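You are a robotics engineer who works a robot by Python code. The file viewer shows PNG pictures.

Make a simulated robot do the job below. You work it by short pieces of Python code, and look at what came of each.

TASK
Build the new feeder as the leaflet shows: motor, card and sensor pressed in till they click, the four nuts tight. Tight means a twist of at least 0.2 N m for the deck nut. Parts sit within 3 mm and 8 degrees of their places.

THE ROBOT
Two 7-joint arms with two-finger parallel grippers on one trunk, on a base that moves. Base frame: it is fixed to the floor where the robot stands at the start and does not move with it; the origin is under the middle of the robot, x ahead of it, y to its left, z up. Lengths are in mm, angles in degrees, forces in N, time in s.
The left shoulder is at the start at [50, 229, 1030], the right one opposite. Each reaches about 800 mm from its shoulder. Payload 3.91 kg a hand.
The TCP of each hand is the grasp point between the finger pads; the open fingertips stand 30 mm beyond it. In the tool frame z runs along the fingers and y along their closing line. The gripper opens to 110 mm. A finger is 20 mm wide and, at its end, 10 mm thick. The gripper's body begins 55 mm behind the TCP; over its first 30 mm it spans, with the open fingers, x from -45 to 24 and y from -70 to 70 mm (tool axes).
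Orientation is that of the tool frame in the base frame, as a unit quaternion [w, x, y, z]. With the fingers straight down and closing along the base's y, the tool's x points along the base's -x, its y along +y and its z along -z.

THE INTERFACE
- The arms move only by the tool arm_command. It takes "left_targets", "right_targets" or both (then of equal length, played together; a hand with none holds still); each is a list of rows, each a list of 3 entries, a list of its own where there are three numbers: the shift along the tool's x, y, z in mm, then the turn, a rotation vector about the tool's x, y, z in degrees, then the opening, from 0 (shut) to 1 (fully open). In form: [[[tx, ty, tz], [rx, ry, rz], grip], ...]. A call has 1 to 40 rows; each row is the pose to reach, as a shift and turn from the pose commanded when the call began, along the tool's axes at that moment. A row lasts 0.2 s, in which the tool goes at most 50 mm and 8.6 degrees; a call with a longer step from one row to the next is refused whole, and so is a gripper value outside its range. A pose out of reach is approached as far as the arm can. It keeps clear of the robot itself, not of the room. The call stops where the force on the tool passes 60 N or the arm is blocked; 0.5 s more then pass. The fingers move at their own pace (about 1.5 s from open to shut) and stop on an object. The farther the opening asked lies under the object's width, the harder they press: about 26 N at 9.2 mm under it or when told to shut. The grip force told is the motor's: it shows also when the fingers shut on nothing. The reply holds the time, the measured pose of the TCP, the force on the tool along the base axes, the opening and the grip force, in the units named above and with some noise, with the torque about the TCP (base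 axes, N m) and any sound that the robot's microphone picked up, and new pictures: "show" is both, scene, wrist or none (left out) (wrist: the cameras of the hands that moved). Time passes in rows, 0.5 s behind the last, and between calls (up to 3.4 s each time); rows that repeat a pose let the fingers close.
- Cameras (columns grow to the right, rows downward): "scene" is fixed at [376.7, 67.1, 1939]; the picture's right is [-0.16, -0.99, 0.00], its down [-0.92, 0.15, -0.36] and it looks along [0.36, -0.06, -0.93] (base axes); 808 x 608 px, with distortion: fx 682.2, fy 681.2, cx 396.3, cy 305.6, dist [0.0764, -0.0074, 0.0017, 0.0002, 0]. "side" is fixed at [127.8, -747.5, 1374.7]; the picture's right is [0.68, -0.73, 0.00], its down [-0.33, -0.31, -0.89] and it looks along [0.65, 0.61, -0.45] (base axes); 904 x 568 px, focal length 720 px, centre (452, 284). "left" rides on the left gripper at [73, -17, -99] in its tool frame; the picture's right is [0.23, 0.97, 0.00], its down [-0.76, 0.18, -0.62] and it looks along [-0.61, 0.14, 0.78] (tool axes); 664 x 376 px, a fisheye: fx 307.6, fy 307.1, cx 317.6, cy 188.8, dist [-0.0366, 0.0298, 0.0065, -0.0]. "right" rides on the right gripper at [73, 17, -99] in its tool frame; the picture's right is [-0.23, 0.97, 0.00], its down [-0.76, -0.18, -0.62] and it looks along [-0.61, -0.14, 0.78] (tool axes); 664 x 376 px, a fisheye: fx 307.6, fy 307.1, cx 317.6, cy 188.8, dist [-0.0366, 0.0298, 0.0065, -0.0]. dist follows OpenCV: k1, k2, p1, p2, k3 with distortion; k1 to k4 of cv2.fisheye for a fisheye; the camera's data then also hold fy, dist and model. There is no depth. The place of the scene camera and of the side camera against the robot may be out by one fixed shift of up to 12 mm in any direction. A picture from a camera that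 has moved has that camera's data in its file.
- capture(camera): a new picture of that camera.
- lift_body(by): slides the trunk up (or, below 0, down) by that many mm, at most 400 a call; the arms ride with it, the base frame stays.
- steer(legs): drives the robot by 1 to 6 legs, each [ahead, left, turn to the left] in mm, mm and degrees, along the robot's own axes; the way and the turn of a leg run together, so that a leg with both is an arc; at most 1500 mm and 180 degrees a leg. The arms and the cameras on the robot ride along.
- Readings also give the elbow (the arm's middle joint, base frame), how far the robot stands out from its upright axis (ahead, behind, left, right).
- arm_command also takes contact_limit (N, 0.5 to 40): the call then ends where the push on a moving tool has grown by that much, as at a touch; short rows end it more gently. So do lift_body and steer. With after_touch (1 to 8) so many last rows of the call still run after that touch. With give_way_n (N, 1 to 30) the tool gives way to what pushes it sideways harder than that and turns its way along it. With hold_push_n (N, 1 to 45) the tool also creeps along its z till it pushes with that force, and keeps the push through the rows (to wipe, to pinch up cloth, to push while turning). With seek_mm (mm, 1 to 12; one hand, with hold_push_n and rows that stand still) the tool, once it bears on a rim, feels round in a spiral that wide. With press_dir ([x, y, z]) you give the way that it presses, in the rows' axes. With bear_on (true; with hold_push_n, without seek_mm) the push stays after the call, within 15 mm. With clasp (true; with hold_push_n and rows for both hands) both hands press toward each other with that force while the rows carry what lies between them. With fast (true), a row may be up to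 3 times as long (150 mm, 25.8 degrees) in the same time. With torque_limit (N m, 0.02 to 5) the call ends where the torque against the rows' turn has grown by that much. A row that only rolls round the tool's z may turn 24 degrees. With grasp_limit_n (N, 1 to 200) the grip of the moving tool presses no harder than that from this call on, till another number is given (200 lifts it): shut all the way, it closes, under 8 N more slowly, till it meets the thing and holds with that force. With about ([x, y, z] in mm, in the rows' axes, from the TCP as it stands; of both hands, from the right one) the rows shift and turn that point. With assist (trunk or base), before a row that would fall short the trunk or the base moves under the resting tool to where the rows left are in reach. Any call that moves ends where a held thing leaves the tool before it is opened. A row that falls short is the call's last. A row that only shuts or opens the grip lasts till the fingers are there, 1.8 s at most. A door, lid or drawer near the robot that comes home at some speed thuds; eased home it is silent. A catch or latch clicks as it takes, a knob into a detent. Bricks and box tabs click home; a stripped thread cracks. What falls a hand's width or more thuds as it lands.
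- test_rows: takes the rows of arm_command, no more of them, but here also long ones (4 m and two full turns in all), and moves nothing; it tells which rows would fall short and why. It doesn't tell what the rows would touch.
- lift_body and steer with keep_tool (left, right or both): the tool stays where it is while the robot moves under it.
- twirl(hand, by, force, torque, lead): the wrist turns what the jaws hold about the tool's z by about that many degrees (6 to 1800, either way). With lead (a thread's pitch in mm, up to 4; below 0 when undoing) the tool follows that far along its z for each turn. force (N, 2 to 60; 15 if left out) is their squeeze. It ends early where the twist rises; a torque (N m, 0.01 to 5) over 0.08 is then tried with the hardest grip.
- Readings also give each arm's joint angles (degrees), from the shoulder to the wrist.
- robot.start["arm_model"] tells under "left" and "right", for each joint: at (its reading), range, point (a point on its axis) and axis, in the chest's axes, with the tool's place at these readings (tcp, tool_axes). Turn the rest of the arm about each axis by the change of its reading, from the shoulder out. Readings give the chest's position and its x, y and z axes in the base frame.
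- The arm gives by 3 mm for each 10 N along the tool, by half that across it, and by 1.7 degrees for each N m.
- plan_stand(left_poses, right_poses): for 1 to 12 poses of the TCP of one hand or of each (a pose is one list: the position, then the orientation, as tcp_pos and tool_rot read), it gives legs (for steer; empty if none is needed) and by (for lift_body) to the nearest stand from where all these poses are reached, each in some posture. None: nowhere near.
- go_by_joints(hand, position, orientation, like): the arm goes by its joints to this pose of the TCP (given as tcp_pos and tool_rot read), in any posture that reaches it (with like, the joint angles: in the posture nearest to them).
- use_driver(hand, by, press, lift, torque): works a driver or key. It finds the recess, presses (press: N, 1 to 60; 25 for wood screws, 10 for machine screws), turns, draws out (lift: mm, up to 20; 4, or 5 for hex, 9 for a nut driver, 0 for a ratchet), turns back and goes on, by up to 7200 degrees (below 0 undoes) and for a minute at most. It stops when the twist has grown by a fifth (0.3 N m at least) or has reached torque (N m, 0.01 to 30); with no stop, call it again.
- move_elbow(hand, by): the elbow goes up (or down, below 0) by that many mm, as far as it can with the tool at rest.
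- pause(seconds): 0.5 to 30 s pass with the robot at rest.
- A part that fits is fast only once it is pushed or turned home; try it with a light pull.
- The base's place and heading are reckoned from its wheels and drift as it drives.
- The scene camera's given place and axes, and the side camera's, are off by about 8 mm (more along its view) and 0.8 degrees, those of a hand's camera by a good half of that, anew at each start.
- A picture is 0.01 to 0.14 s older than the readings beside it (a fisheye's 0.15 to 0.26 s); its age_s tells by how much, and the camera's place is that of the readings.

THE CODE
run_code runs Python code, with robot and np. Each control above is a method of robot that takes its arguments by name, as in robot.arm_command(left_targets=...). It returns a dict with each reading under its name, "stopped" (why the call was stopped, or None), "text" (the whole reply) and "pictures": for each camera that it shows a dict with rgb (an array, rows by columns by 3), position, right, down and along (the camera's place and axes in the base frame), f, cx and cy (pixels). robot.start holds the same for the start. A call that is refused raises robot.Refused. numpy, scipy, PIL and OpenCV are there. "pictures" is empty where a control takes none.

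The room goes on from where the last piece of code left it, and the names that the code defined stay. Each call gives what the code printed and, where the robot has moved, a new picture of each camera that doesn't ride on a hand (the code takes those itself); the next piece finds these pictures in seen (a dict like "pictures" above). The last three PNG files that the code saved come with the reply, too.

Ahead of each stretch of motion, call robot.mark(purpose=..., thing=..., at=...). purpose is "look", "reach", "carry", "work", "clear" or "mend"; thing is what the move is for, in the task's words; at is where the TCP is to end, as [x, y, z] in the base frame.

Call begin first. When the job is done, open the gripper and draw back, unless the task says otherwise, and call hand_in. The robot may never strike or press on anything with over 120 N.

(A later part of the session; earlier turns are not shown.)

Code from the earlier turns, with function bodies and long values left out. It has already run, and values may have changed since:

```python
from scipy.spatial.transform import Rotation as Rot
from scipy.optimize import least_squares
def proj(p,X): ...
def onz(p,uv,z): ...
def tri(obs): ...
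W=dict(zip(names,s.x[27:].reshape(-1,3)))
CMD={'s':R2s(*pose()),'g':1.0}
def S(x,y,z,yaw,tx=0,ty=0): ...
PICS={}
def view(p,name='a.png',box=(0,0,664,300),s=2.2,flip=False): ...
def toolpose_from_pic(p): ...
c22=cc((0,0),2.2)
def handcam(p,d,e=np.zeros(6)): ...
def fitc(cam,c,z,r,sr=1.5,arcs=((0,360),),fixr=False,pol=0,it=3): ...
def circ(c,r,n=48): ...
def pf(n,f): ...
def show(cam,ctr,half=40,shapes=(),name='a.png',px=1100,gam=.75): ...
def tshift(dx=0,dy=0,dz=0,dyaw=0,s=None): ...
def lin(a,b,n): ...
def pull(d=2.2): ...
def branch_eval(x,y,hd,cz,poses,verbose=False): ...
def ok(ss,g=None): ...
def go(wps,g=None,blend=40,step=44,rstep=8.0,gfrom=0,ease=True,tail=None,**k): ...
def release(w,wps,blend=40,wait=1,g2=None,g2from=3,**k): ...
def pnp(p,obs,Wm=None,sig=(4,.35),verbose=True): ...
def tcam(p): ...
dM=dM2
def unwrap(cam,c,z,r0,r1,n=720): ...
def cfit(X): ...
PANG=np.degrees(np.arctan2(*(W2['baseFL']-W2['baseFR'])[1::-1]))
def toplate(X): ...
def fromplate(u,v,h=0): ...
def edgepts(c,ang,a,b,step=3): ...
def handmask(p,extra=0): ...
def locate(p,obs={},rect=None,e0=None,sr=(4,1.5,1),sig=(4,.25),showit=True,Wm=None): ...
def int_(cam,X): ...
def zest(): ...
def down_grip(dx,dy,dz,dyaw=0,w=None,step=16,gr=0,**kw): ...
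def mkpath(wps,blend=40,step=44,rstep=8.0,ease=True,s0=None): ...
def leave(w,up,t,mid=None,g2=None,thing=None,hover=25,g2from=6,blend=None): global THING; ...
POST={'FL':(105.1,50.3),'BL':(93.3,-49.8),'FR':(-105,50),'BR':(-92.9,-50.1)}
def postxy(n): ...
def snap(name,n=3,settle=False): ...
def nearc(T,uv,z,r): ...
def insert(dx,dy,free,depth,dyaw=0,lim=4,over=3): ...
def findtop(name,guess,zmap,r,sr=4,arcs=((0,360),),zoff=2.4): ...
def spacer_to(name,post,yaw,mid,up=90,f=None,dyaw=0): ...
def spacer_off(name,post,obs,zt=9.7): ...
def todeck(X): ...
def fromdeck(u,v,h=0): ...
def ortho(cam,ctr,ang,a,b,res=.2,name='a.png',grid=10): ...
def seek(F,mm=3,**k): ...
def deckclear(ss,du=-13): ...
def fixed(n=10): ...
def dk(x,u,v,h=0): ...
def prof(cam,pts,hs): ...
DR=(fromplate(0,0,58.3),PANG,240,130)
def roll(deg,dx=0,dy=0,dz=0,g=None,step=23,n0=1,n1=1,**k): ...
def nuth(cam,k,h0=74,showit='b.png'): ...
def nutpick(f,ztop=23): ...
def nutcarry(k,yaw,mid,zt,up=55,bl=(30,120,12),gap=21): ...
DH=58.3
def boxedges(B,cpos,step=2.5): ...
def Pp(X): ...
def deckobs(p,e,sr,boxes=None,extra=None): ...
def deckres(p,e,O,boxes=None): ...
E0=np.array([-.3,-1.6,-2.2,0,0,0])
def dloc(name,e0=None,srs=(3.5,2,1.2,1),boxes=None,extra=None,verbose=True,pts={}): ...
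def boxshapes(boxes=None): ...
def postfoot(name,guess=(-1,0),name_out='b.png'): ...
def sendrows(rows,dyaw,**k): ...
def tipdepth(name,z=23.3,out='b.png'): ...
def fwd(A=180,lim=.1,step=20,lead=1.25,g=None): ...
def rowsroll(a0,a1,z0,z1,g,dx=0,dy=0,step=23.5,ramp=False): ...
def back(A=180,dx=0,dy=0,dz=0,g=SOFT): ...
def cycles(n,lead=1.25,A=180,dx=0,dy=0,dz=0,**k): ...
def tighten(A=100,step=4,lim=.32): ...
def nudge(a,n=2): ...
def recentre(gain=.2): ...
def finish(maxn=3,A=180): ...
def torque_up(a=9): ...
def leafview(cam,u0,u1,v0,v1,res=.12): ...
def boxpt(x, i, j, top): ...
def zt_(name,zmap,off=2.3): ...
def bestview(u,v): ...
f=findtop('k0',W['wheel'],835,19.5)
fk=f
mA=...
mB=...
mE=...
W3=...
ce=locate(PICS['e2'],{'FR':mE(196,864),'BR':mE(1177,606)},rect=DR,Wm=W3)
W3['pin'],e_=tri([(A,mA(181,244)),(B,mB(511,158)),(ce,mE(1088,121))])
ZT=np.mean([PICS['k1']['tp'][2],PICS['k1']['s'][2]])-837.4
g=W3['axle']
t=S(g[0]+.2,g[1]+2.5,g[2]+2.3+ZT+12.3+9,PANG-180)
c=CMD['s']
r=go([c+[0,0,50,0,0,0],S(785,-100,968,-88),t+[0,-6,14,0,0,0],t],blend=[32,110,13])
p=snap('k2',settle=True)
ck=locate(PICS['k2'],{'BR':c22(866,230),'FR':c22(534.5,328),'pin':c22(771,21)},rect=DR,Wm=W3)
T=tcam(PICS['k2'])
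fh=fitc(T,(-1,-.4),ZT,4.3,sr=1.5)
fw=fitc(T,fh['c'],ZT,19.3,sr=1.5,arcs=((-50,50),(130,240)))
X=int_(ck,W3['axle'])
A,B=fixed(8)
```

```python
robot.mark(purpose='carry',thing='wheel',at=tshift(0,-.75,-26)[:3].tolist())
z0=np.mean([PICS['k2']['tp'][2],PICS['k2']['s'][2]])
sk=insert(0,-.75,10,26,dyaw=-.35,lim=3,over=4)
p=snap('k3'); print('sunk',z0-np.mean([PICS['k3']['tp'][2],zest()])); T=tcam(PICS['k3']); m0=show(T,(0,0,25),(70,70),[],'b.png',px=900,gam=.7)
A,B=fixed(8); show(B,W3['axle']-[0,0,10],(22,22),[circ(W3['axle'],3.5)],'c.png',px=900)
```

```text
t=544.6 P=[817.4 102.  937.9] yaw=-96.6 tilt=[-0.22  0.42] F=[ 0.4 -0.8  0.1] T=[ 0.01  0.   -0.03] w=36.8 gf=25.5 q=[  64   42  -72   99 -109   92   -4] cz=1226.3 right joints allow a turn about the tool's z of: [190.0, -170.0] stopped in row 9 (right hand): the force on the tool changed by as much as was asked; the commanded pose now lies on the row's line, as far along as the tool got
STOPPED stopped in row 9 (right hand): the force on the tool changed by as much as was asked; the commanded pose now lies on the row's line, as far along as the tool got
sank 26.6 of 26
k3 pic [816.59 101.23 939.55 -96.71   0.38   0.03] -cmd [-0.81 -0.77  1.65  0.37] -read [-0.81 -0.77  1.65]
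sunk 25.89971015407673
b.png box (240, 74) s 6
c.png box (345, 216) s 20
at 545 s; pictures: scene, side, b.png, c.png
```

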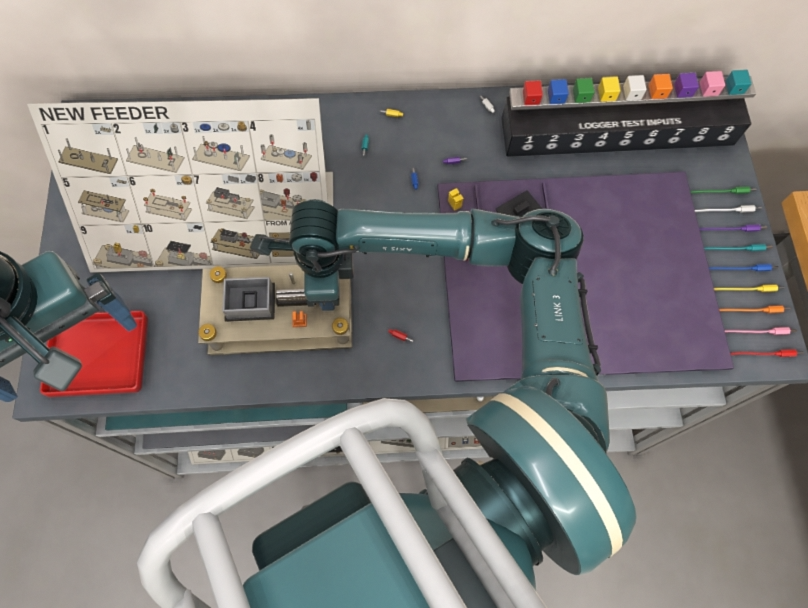

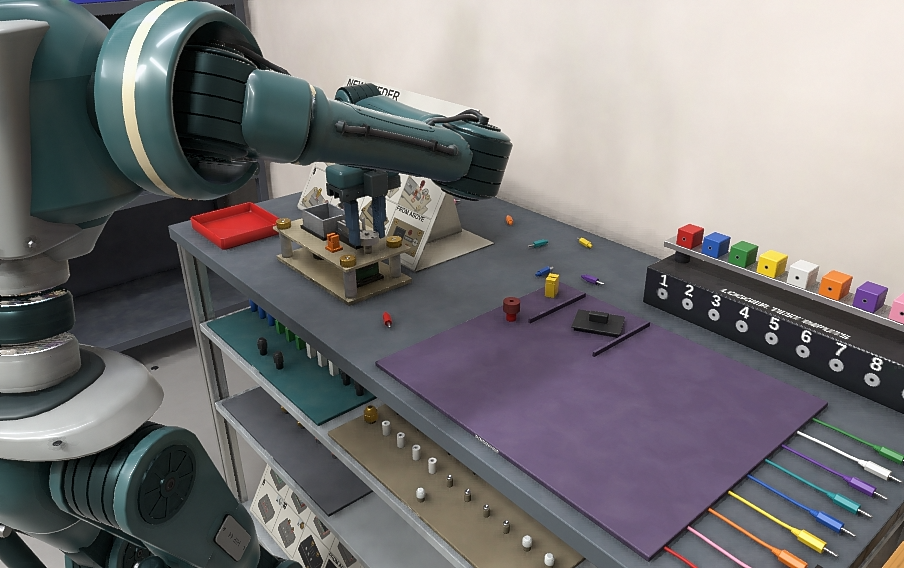

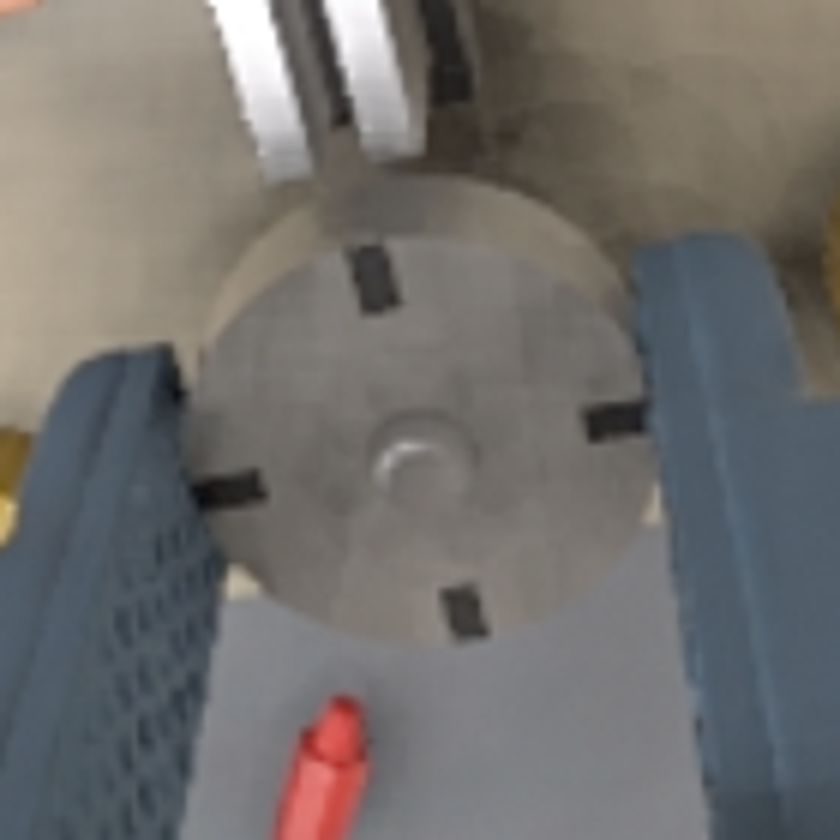

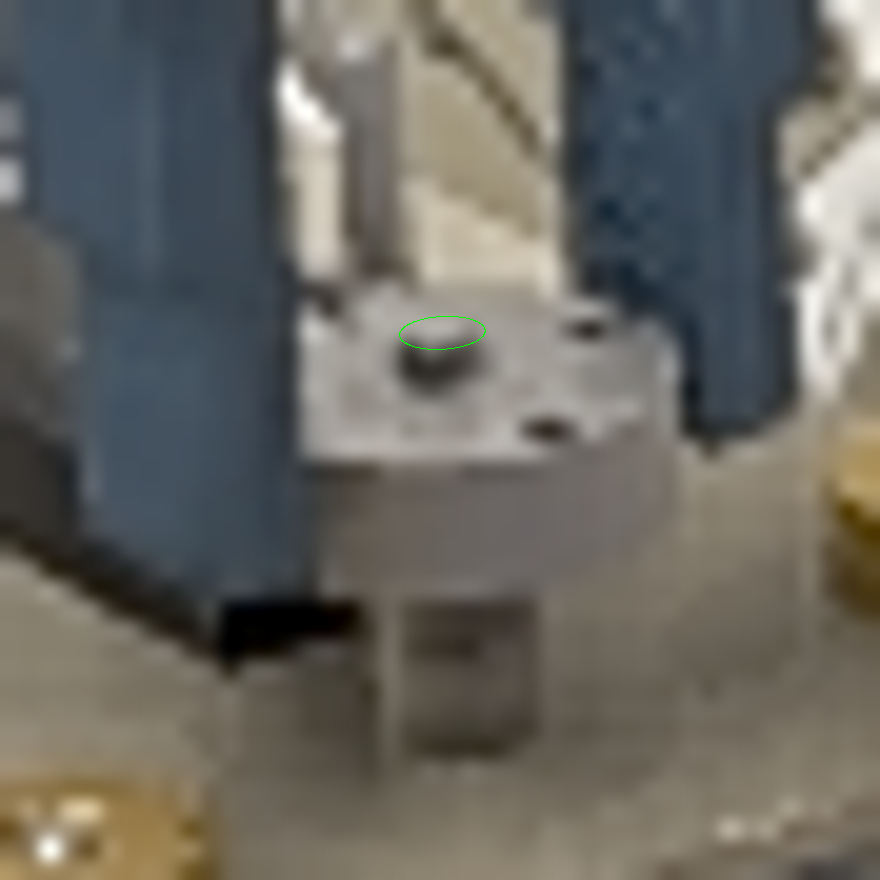

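```python
print(W['red']); t=S(883.5,-152,913,-52); THING='wheel'
r=leave(47,26,t,mid=S(850,-30,965,-75),g2=38,thing='roller',hover=24,g2from=5,blend=[11,60,22])
f=findtop('o0',W['red'],855.8,12.7); view(PICS['o0'],'a.png')
```

```text
[ 882.97 -154.36  855.75]
t=547.8 P=[ 883.8 -153.   913.4] yaw=-52.0 tilt=[0.2  0.41] F=[-0.3  0.1  0.4] T=[0.02 0.02 0.03] w=37.8 gf=0.0 q=[  55   76  -70   95 -100   76  -84] cz=1226.3 right joints allow a turn about the tool's z of: [250.0, -80.0]
o0 pic [ 882.37 -153.84  912.58  -51.82    0.49   -0.12] -cmd [-1.13 -1.84 -0.42  0.18] -read [-1.33 -0.74 -0.92]
o0 [ 0.61  0.27 55.36] r=12.92 mad=0.11 n=71.00
b.png box (267, 71) s 8
at 548 s; pictures: scene, side, b.png, a.png
```

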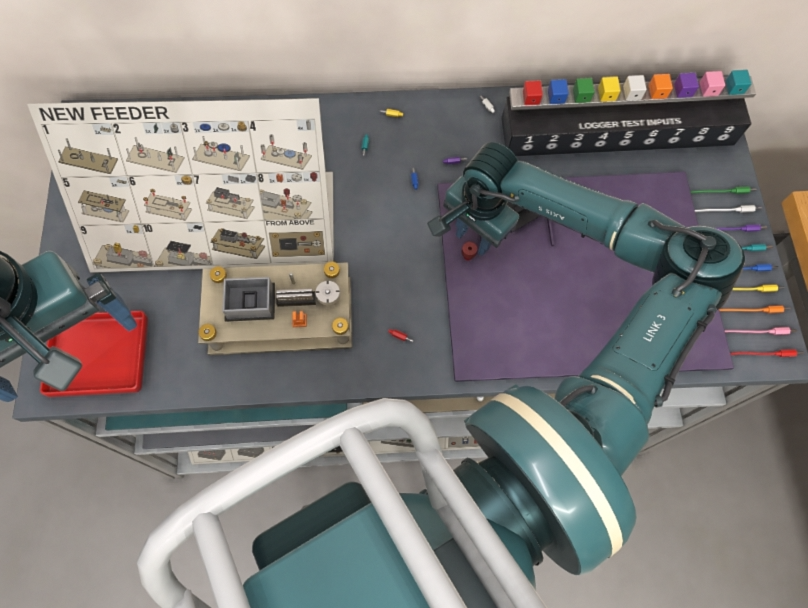

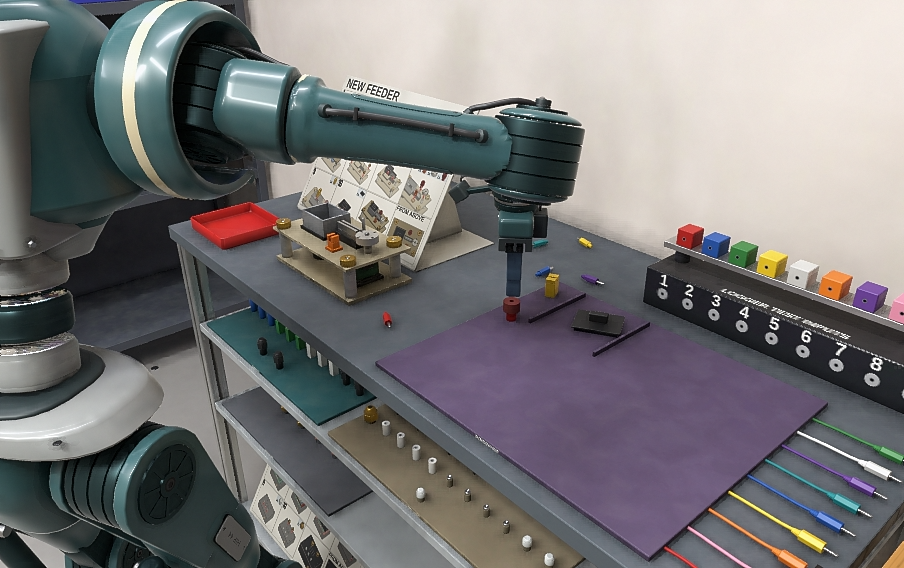

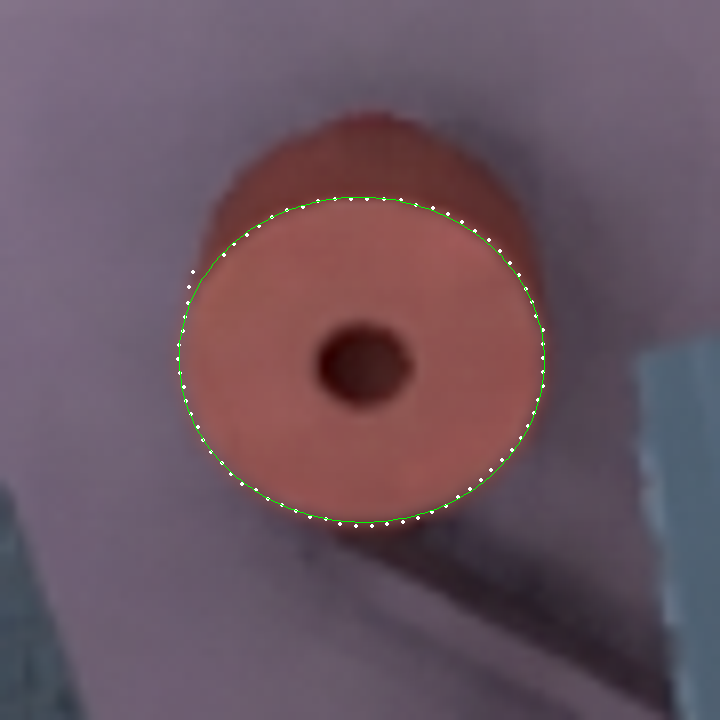

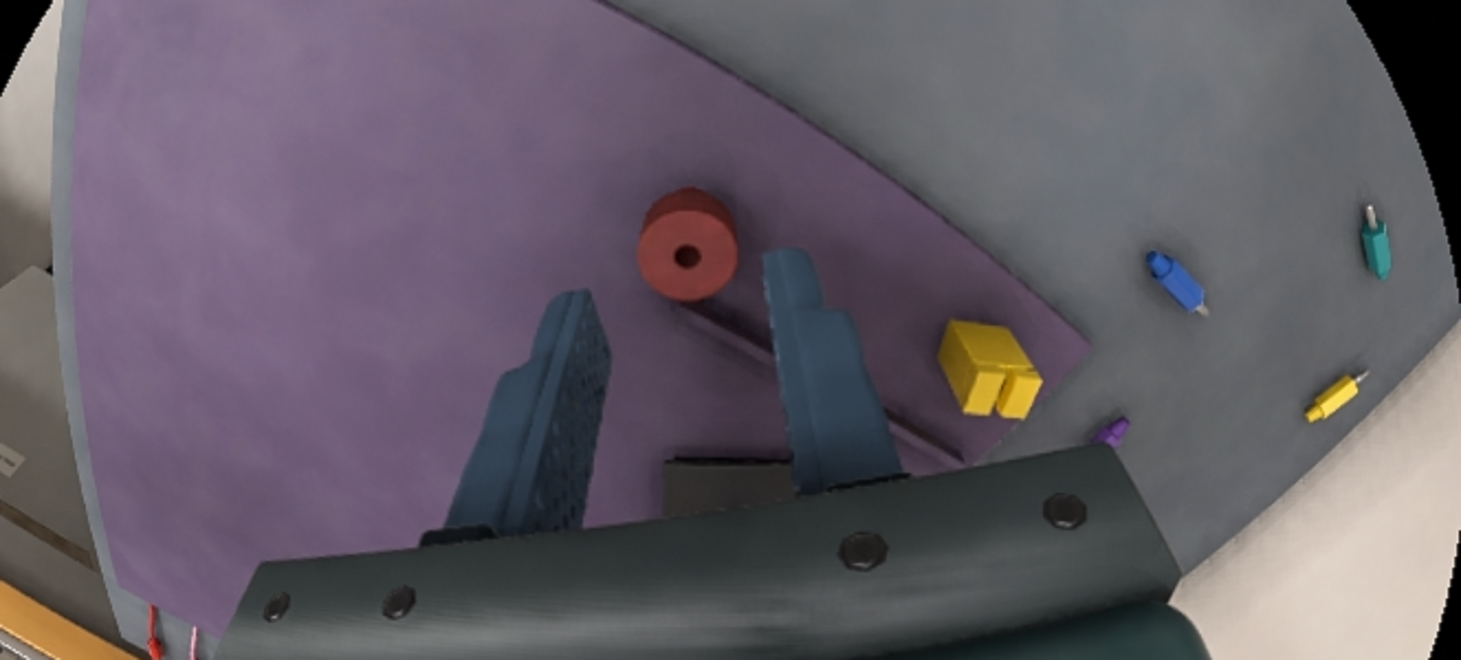

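```python
r=down_grip(f['c'][0]+1,f['c'][1]+.45,38.5,w=35)
assert 21<r['right_grip_width']<28
p=snap('o1'); ZT=np.mean([PICS['o1']['tp'][2],PICS['o1']['s'][2]])-858.1; print('ZT',ZT)
T=tcam(PICS['o1']); fh=fitc(T,(-1,-.4),ZT,3.3,sr=2.5); pf('hole',fh)
g=W3['pin']; t=S(g[0]-.6,g[1]+2.5,g[2]+2.3+ZT+33.2+24,PANG-90); c=CMD['s']
robot.mark(purpose='carry',thing='roller',at=t[:3].tolist())
r=go([c+[0,0,60,0,0,0],S(858,20,1004,-25),t+[0,-5,9,0,0,0],t],blend=[35,70,9])
p=snap('o2',settle=True); view(p,'a.png')
T=tcam(PICS['o2']); m0=show(T,(0,0,50),(45,55),[],'b.png',px=1100,gam=.8)
```

```text
t=550.2 P=[ 882.9 -148.6  874.6] yaw=-51.8 tilt=[-0.01  0.51] F=[ 0.6  0.6 -0.5] T=[0.   0.02 0.  ] w=23.4 gf=25.8 q=[  51   73  -72   92 -101   71  -84] cz=1226.3 right joints allow a turn about the tool's z of: [250.0, -80.0]
o1 pic [ 882.49 -151.98  873.38  -51.93    0.45   -0.03] -cmd [-0.59 -1.69 -1.12  0.07] -read [-0.41 -3.38 -1.22]
ZT 15.891701462598121
hole [-0.81 -0.59 15.89] r=3.25 mad=0.04 n=72.00
t=553.0 P=[855.5 152.6 994.1] yaw=-6.5 tilt=[0.12 0.11] F=[0.1 0.2 0.2] T=[ 0.04 -0.02 -0.03] w=23.3 gf=26.4 q=[  74   32  -73   85 -105   96  -98] cz=1227.8 right joints allow a turn about the tool's z of: [280.0, -70.0]
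o2 pic [855.53 153.27 994.4   -6.5    0.22  -0.08] -cmd [ 0.32 -1.33  0.24  0.23] -read [0.13 0.57 0.1 ]
b.png box (266, 66) s 10
at 553 s; pictures: scene, side, a.png, b.png
```

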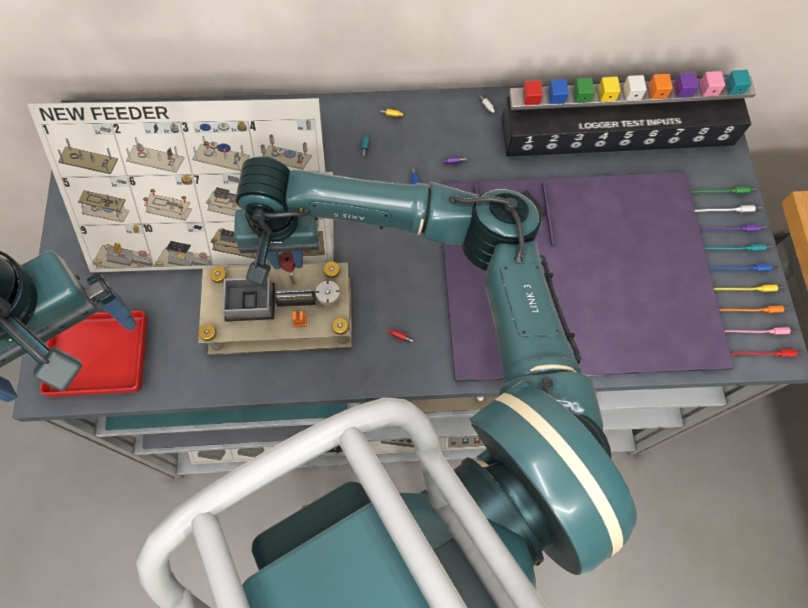

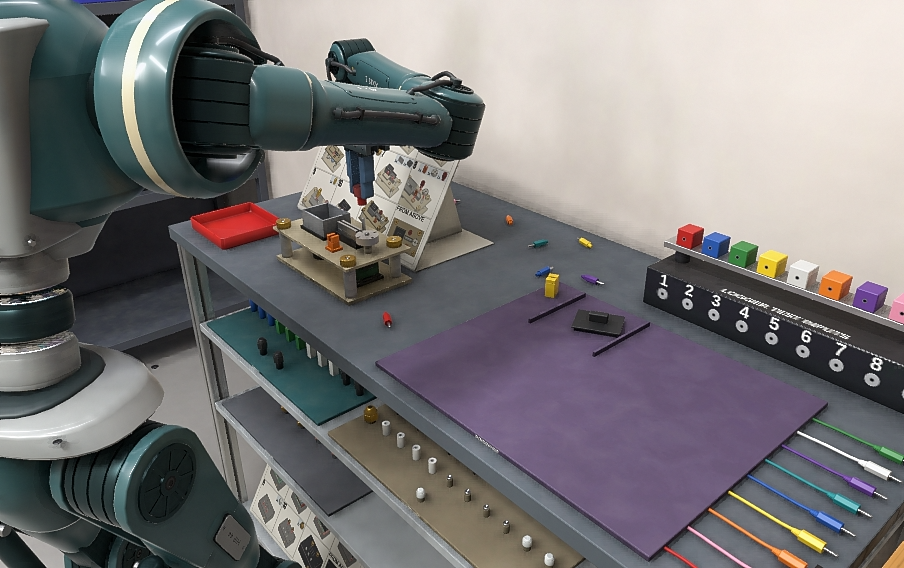

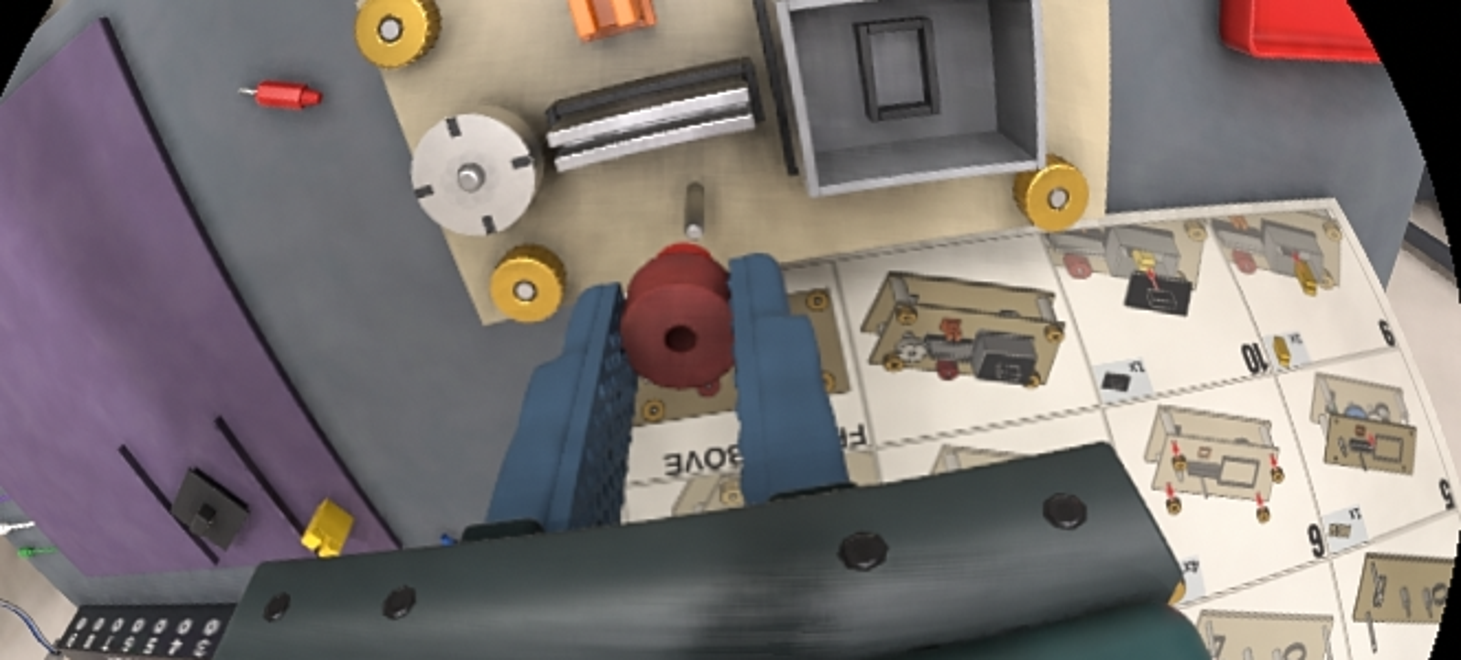

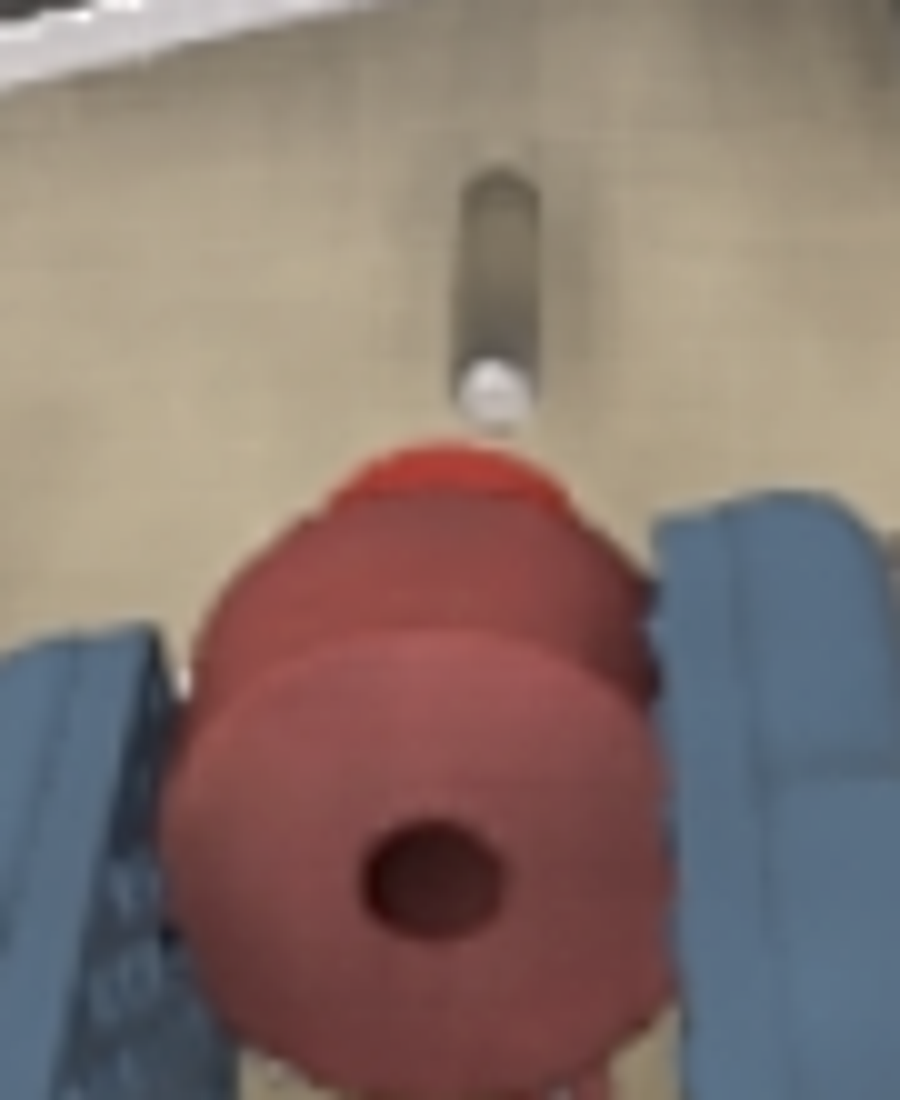

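```python
ob={'BR':c22(525,290.5),'FR':c22(391,29),'BL':c22(1058,197),'axle':c22(466,179),'pin':m0(496,396)}
e=pnp(PICS['o2'],ob,W3,sig=(3,.25)); co=handcam(PICS['o2'],dM,e); P_,R_=toolpose_from_pic(PICS['o2']); co['P']=P_+e[:3]; co['R']=Rot.from_rotvec(np.radians(e[3:])).as_matrix()@R_
X=int_(co,W3['pin']); print('pin',X,onz(T,m0(496,396),X[2]),'up',int_(co,W3['pin']+[0,0,24]))
fh=fitc(T,(-1,-.4),ZT,3.3,sr=1.5); pf('hole',fh); fw=fitc(T,fh['c'],ZT,13,sr=1.5,arcs=((-50,50),(130,260))); pf('top',fw)
fb=fitc(T,fh['c'],ZT+33.2,7.5,sr=1.5,arcs=((-65,40),)); pf('foot',fb)
for rr in(7,7.5,8): pf('foot fix',fitc(T,fh['c'],ZT+33.2,rr,sr=1.5,arcs=((-65,40),),fixr=True))
T1=tcam(PICS['o1']); pf('foot at pick',fitc(T1,fh['c'],ZT+33.2,7.5,sr=1.5,arcs=((-65,40),),fixr=True))
A,B=fixed(8); show(B,W3['pin']+[0,0,15],(22,22),[circ(W3['pin'],2.5),circ(W3['pin']+[0,0,24],7.5)],'c.png',px=900)
```

```text
pnp e [-0.83 -2.91 -1.5   0.19 -0.06 -0.08] +- [0.38 0.5  0.37 0.22 0.21 0.1 ] res px [0.6 0.1 0.2 0.1 0.6]
pin [-0.79  1.3  74.14] [-1.    1.59 74.14] up [-0.83  1.48 50.14]
hole [ 0.42 -0.15 15.89] r=3.24 mad=0.06 n=72.00
top [ 0.54 -0.22 15.89] r=13.05 mad=0.10 n=44.00
foot [-1.12 -0.55 49.09] r=8.46 mad=0.05 n=18.00
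foot fix [ 0.43 -0.74 49.09] r=7.00 mad=0.07 n=18.00
foot fix [-0.09 -0.69 49.09] r=7.50 mad=0.06 n=18.00
foot fix [-0.62 -0.61 49.09] r=8.00 mad=0.05 n=19.00
foot at pick [-1.12 -0.21 49.09] r=7.50 mad=0.04 n=18.00
c.png box (340, 187) s 20
at 553 s; pictures: c.png
```

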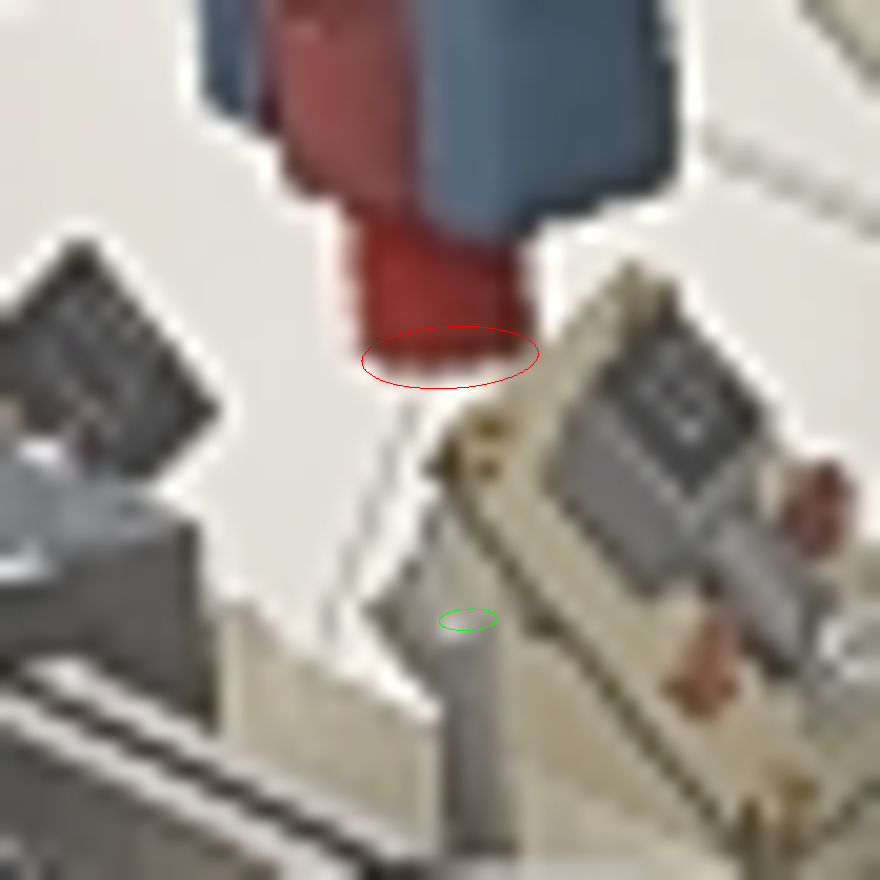

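```python
robot.mark(purpose='carry',thing='roller',at=tshift(-1.3,2,-61)[:3].tolist())
z0=np.mean([PICS['o2']['tp'][2],PICS['o2']['s'][2]])
sk=insert(-1.3,2.0,25,61,lim=4,over=3)
p=snap('o3'); print('sunk',z0-np.mean([PICS['o3']['tp'][2],zest()])); view(p,'a.png')
```

```text
t=557.7 P=[856.5 155.3 932.9] yaw=-6.5 tilt=[0.12 0.11] F=[ 0.3 -0.2  0.5] T=[ 0.    0.03 -0.02] w=23.3 gf=26.1 q=[  68   31  -76   81 -109   90 -100] cz=1227.8 right joints allow a turn about the tool's z of: [290.0, -70.0] stopped in row 16 (right hand): the force on the tool changed by as much as was asked; the commanded pose now lies on the row's line, as far along as the tool got
STOPPED stopped in row 16 (right hand): the force on the tool changed by as much as was asked; the commanded pose now lies on the row's line, as far along as the tool got
sank 61.3 of 61
o3 pic [856.44 156.45 932.75  -6.44   0.4   -0.18] -cmd [-0.06  1.15 -0.15  0.28] -read [-0.06  1.15 -0.15]
sunk 61.52324200580915
at 558 s; pictures: scene, side, a.png
```

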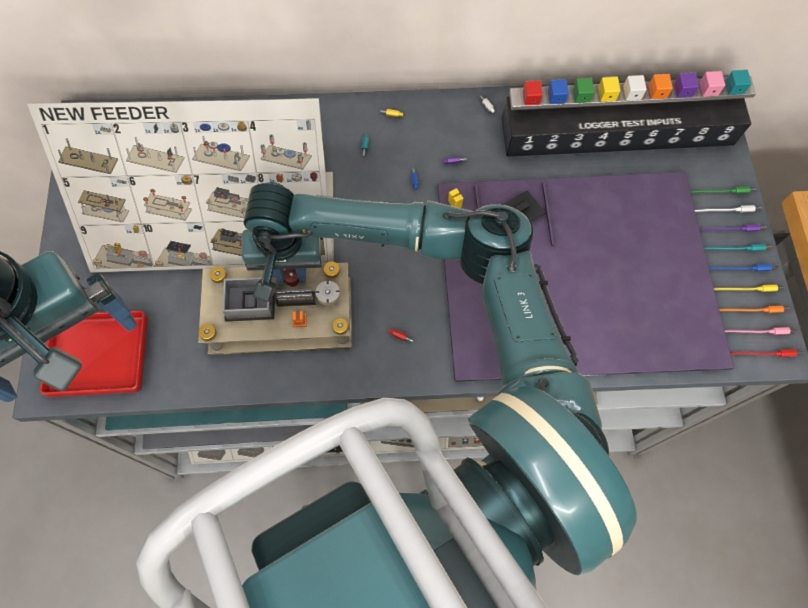

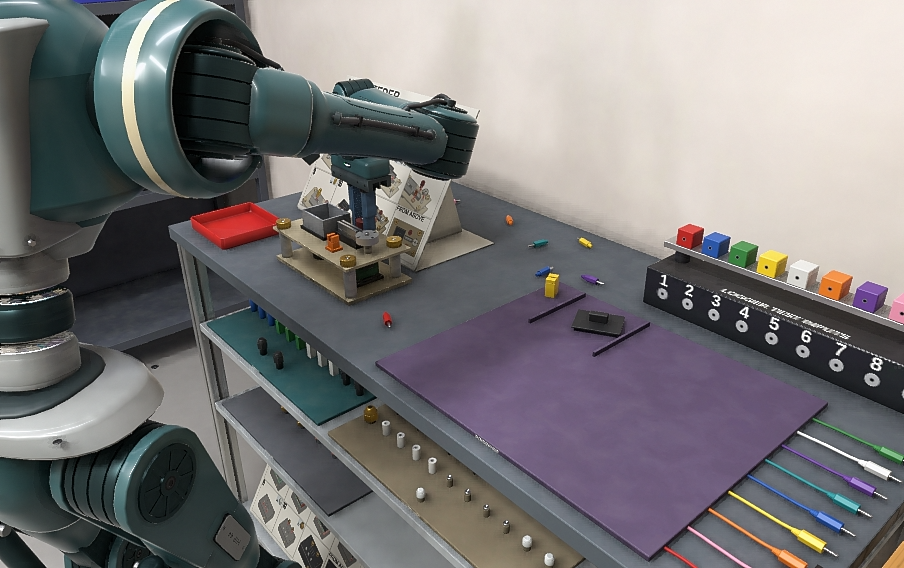

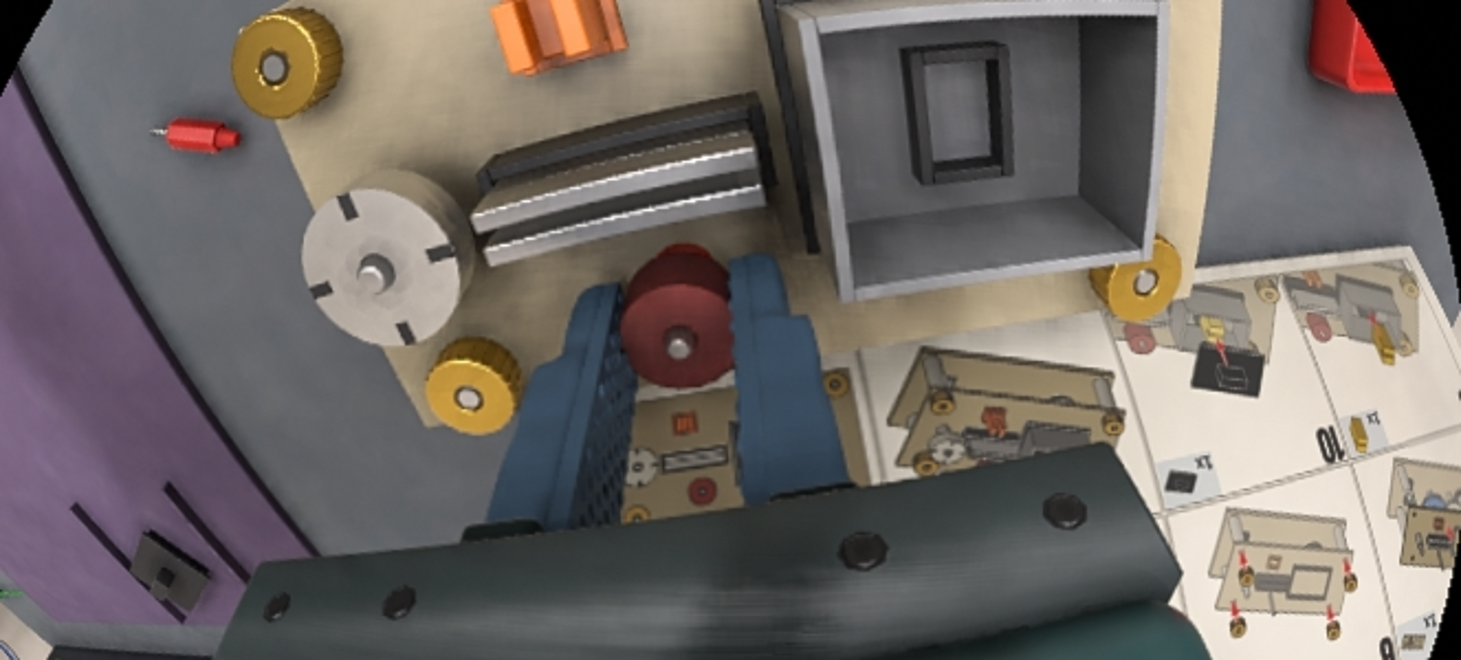

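```python
A,B=fixed(10); yc=np.array([991,-152,842])
cl=handcam(PICS['o0'],dM,E0)
m1=show(B,yc,(16,18),[],'a.png',px=800); m2=show(cl,yc,(32,32),[],'b.png',px=900,gam=1.2)
cl3=handcam(PICS['n1a'],dM,E0); m3=show(cl3,(955,-265,832),(65,70),[],'c.png',px=1100,gam=.5)
print({k_:W[k_] for k_ in W if k_[0]=='y'})
```

```text
a.png box (535, 266) s 22
b.png box (418, 137) s 14
c.png box (421, 76) s 7
{'y0': array([ 978.24, -148.65,  857.01]), 'y1': array([ 983.24, -163.29,  857.  ]), 'y2': array([1005.62, -155.41,  857.02]), 'y3': array([1000.52, -141.28,  826.26]), 'y4': array([ 978.16, -149.13,  826.51]), 'y5': array([1020.77, -194.64,  828.28])}
at 558 s; pictures: a.png, b.png, c.png
```

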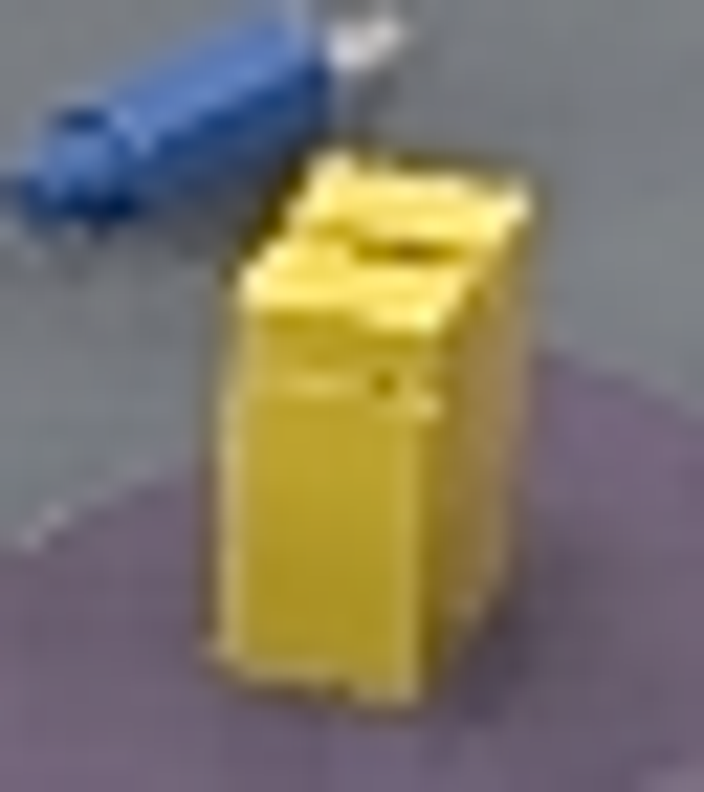

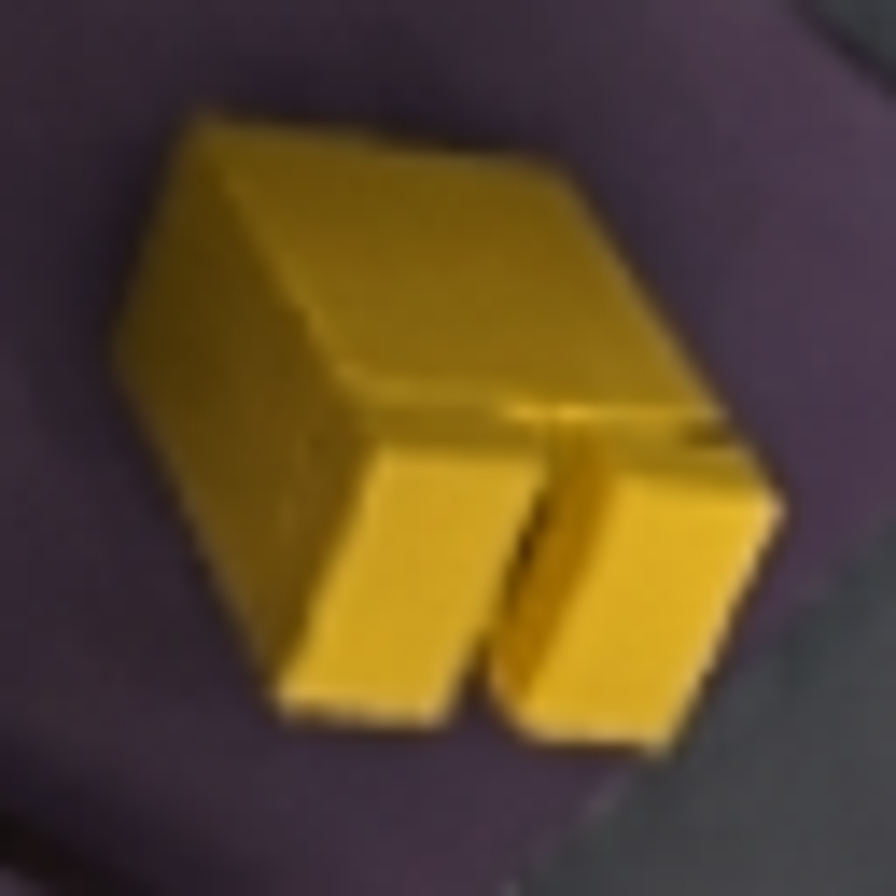

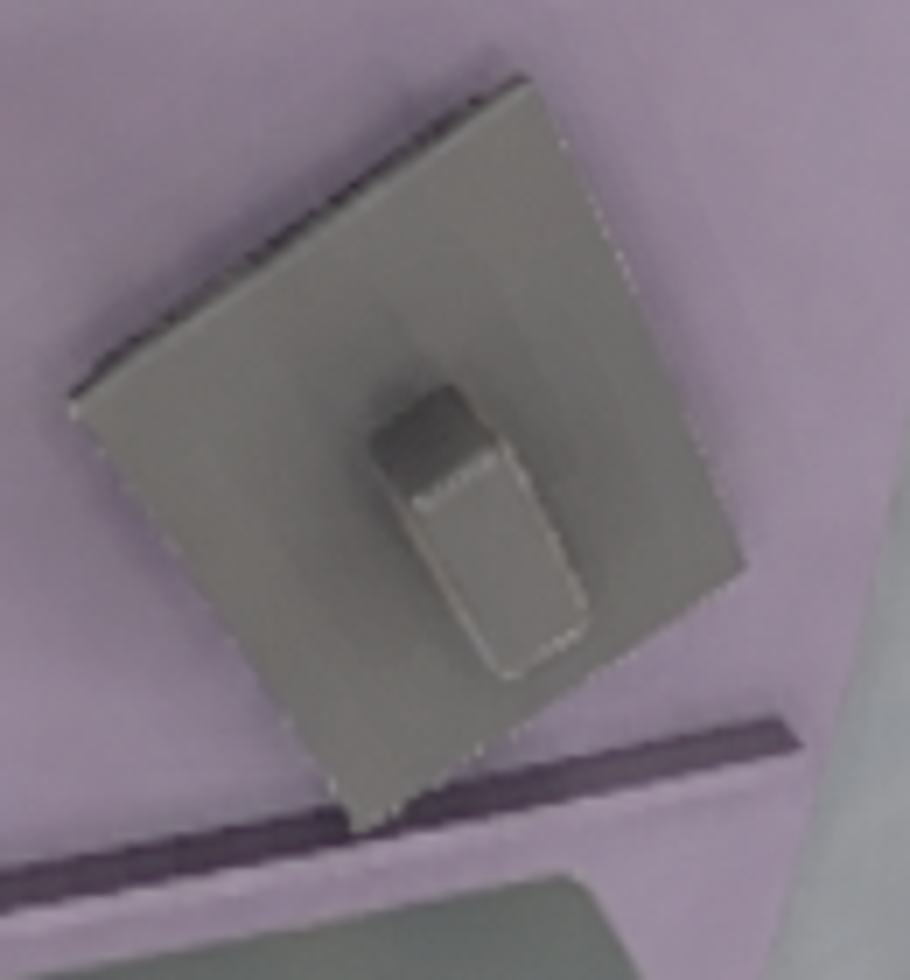

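```python
obs=[(B,m1(237,300),(-1,1,1)),(B,m1(437,335),(-1,-1,1)),(B,m1(535,192),(1,-1,1)),(B,m1(325,155),(1,1,1)),(B,m1(215,675),(-1,1,0)),(B,m1(418,708),(-1,-1,0))]
obs2=[(m2(377,442),(-1,1,1)),(m2(790,500),(1,1,1)),(m2(662,755),(1,-1,1)),(m2(268,712),(-1,-1,1)),(m2(200,110),(-1,1,0)),(m2(560,170),(1,1,0)),(m2(110,350),(-1,-1,0))]
def bp(x,i,j,t): q=boxpt(x,i,j,t); q[2]=x[5] if t else x[8]; return q
s=least_squares(lambda x:np.concatenate([proj(c_,bp(x,*ij))-uv for c_,uv,ij in obs]+[proj(cl,bp(x,*ij)+[x[6],x[7],0])-uv for uv,ij in obs2]+[x[6:8]/3]),[991,-152,19,24,16,855,0,0,823]); print(s.x,np.round(s.fun,1)); YEL=s.x
m4=show(B,(955,-265,832),(34,22),[],'a.png',px=1200,gam=.5); m5=show(A,(955,-265,832),(30,26),[],'b.png',px=1000,gam=.5)
```

```text
[ 991.51 -152.33   18.64   23.79   16.13  855.19   -1.11    0.6   823.74] [-0.3 -0.3  0.2 -0.1  0.   0.4  0.1  0.4 -0.3 -0.2  0.   0.1  0.4  0.2 -0.4  0.2  0.2 -0.2  0.3 -0.3 -0.5 -0.2  0.4 -0.  -0.4  0.3 -0.4  0.2]
a.png box (564, 298) s 17
b.png box (490, 183) s 16
at 558 s; pictures: a.png, b.png
```

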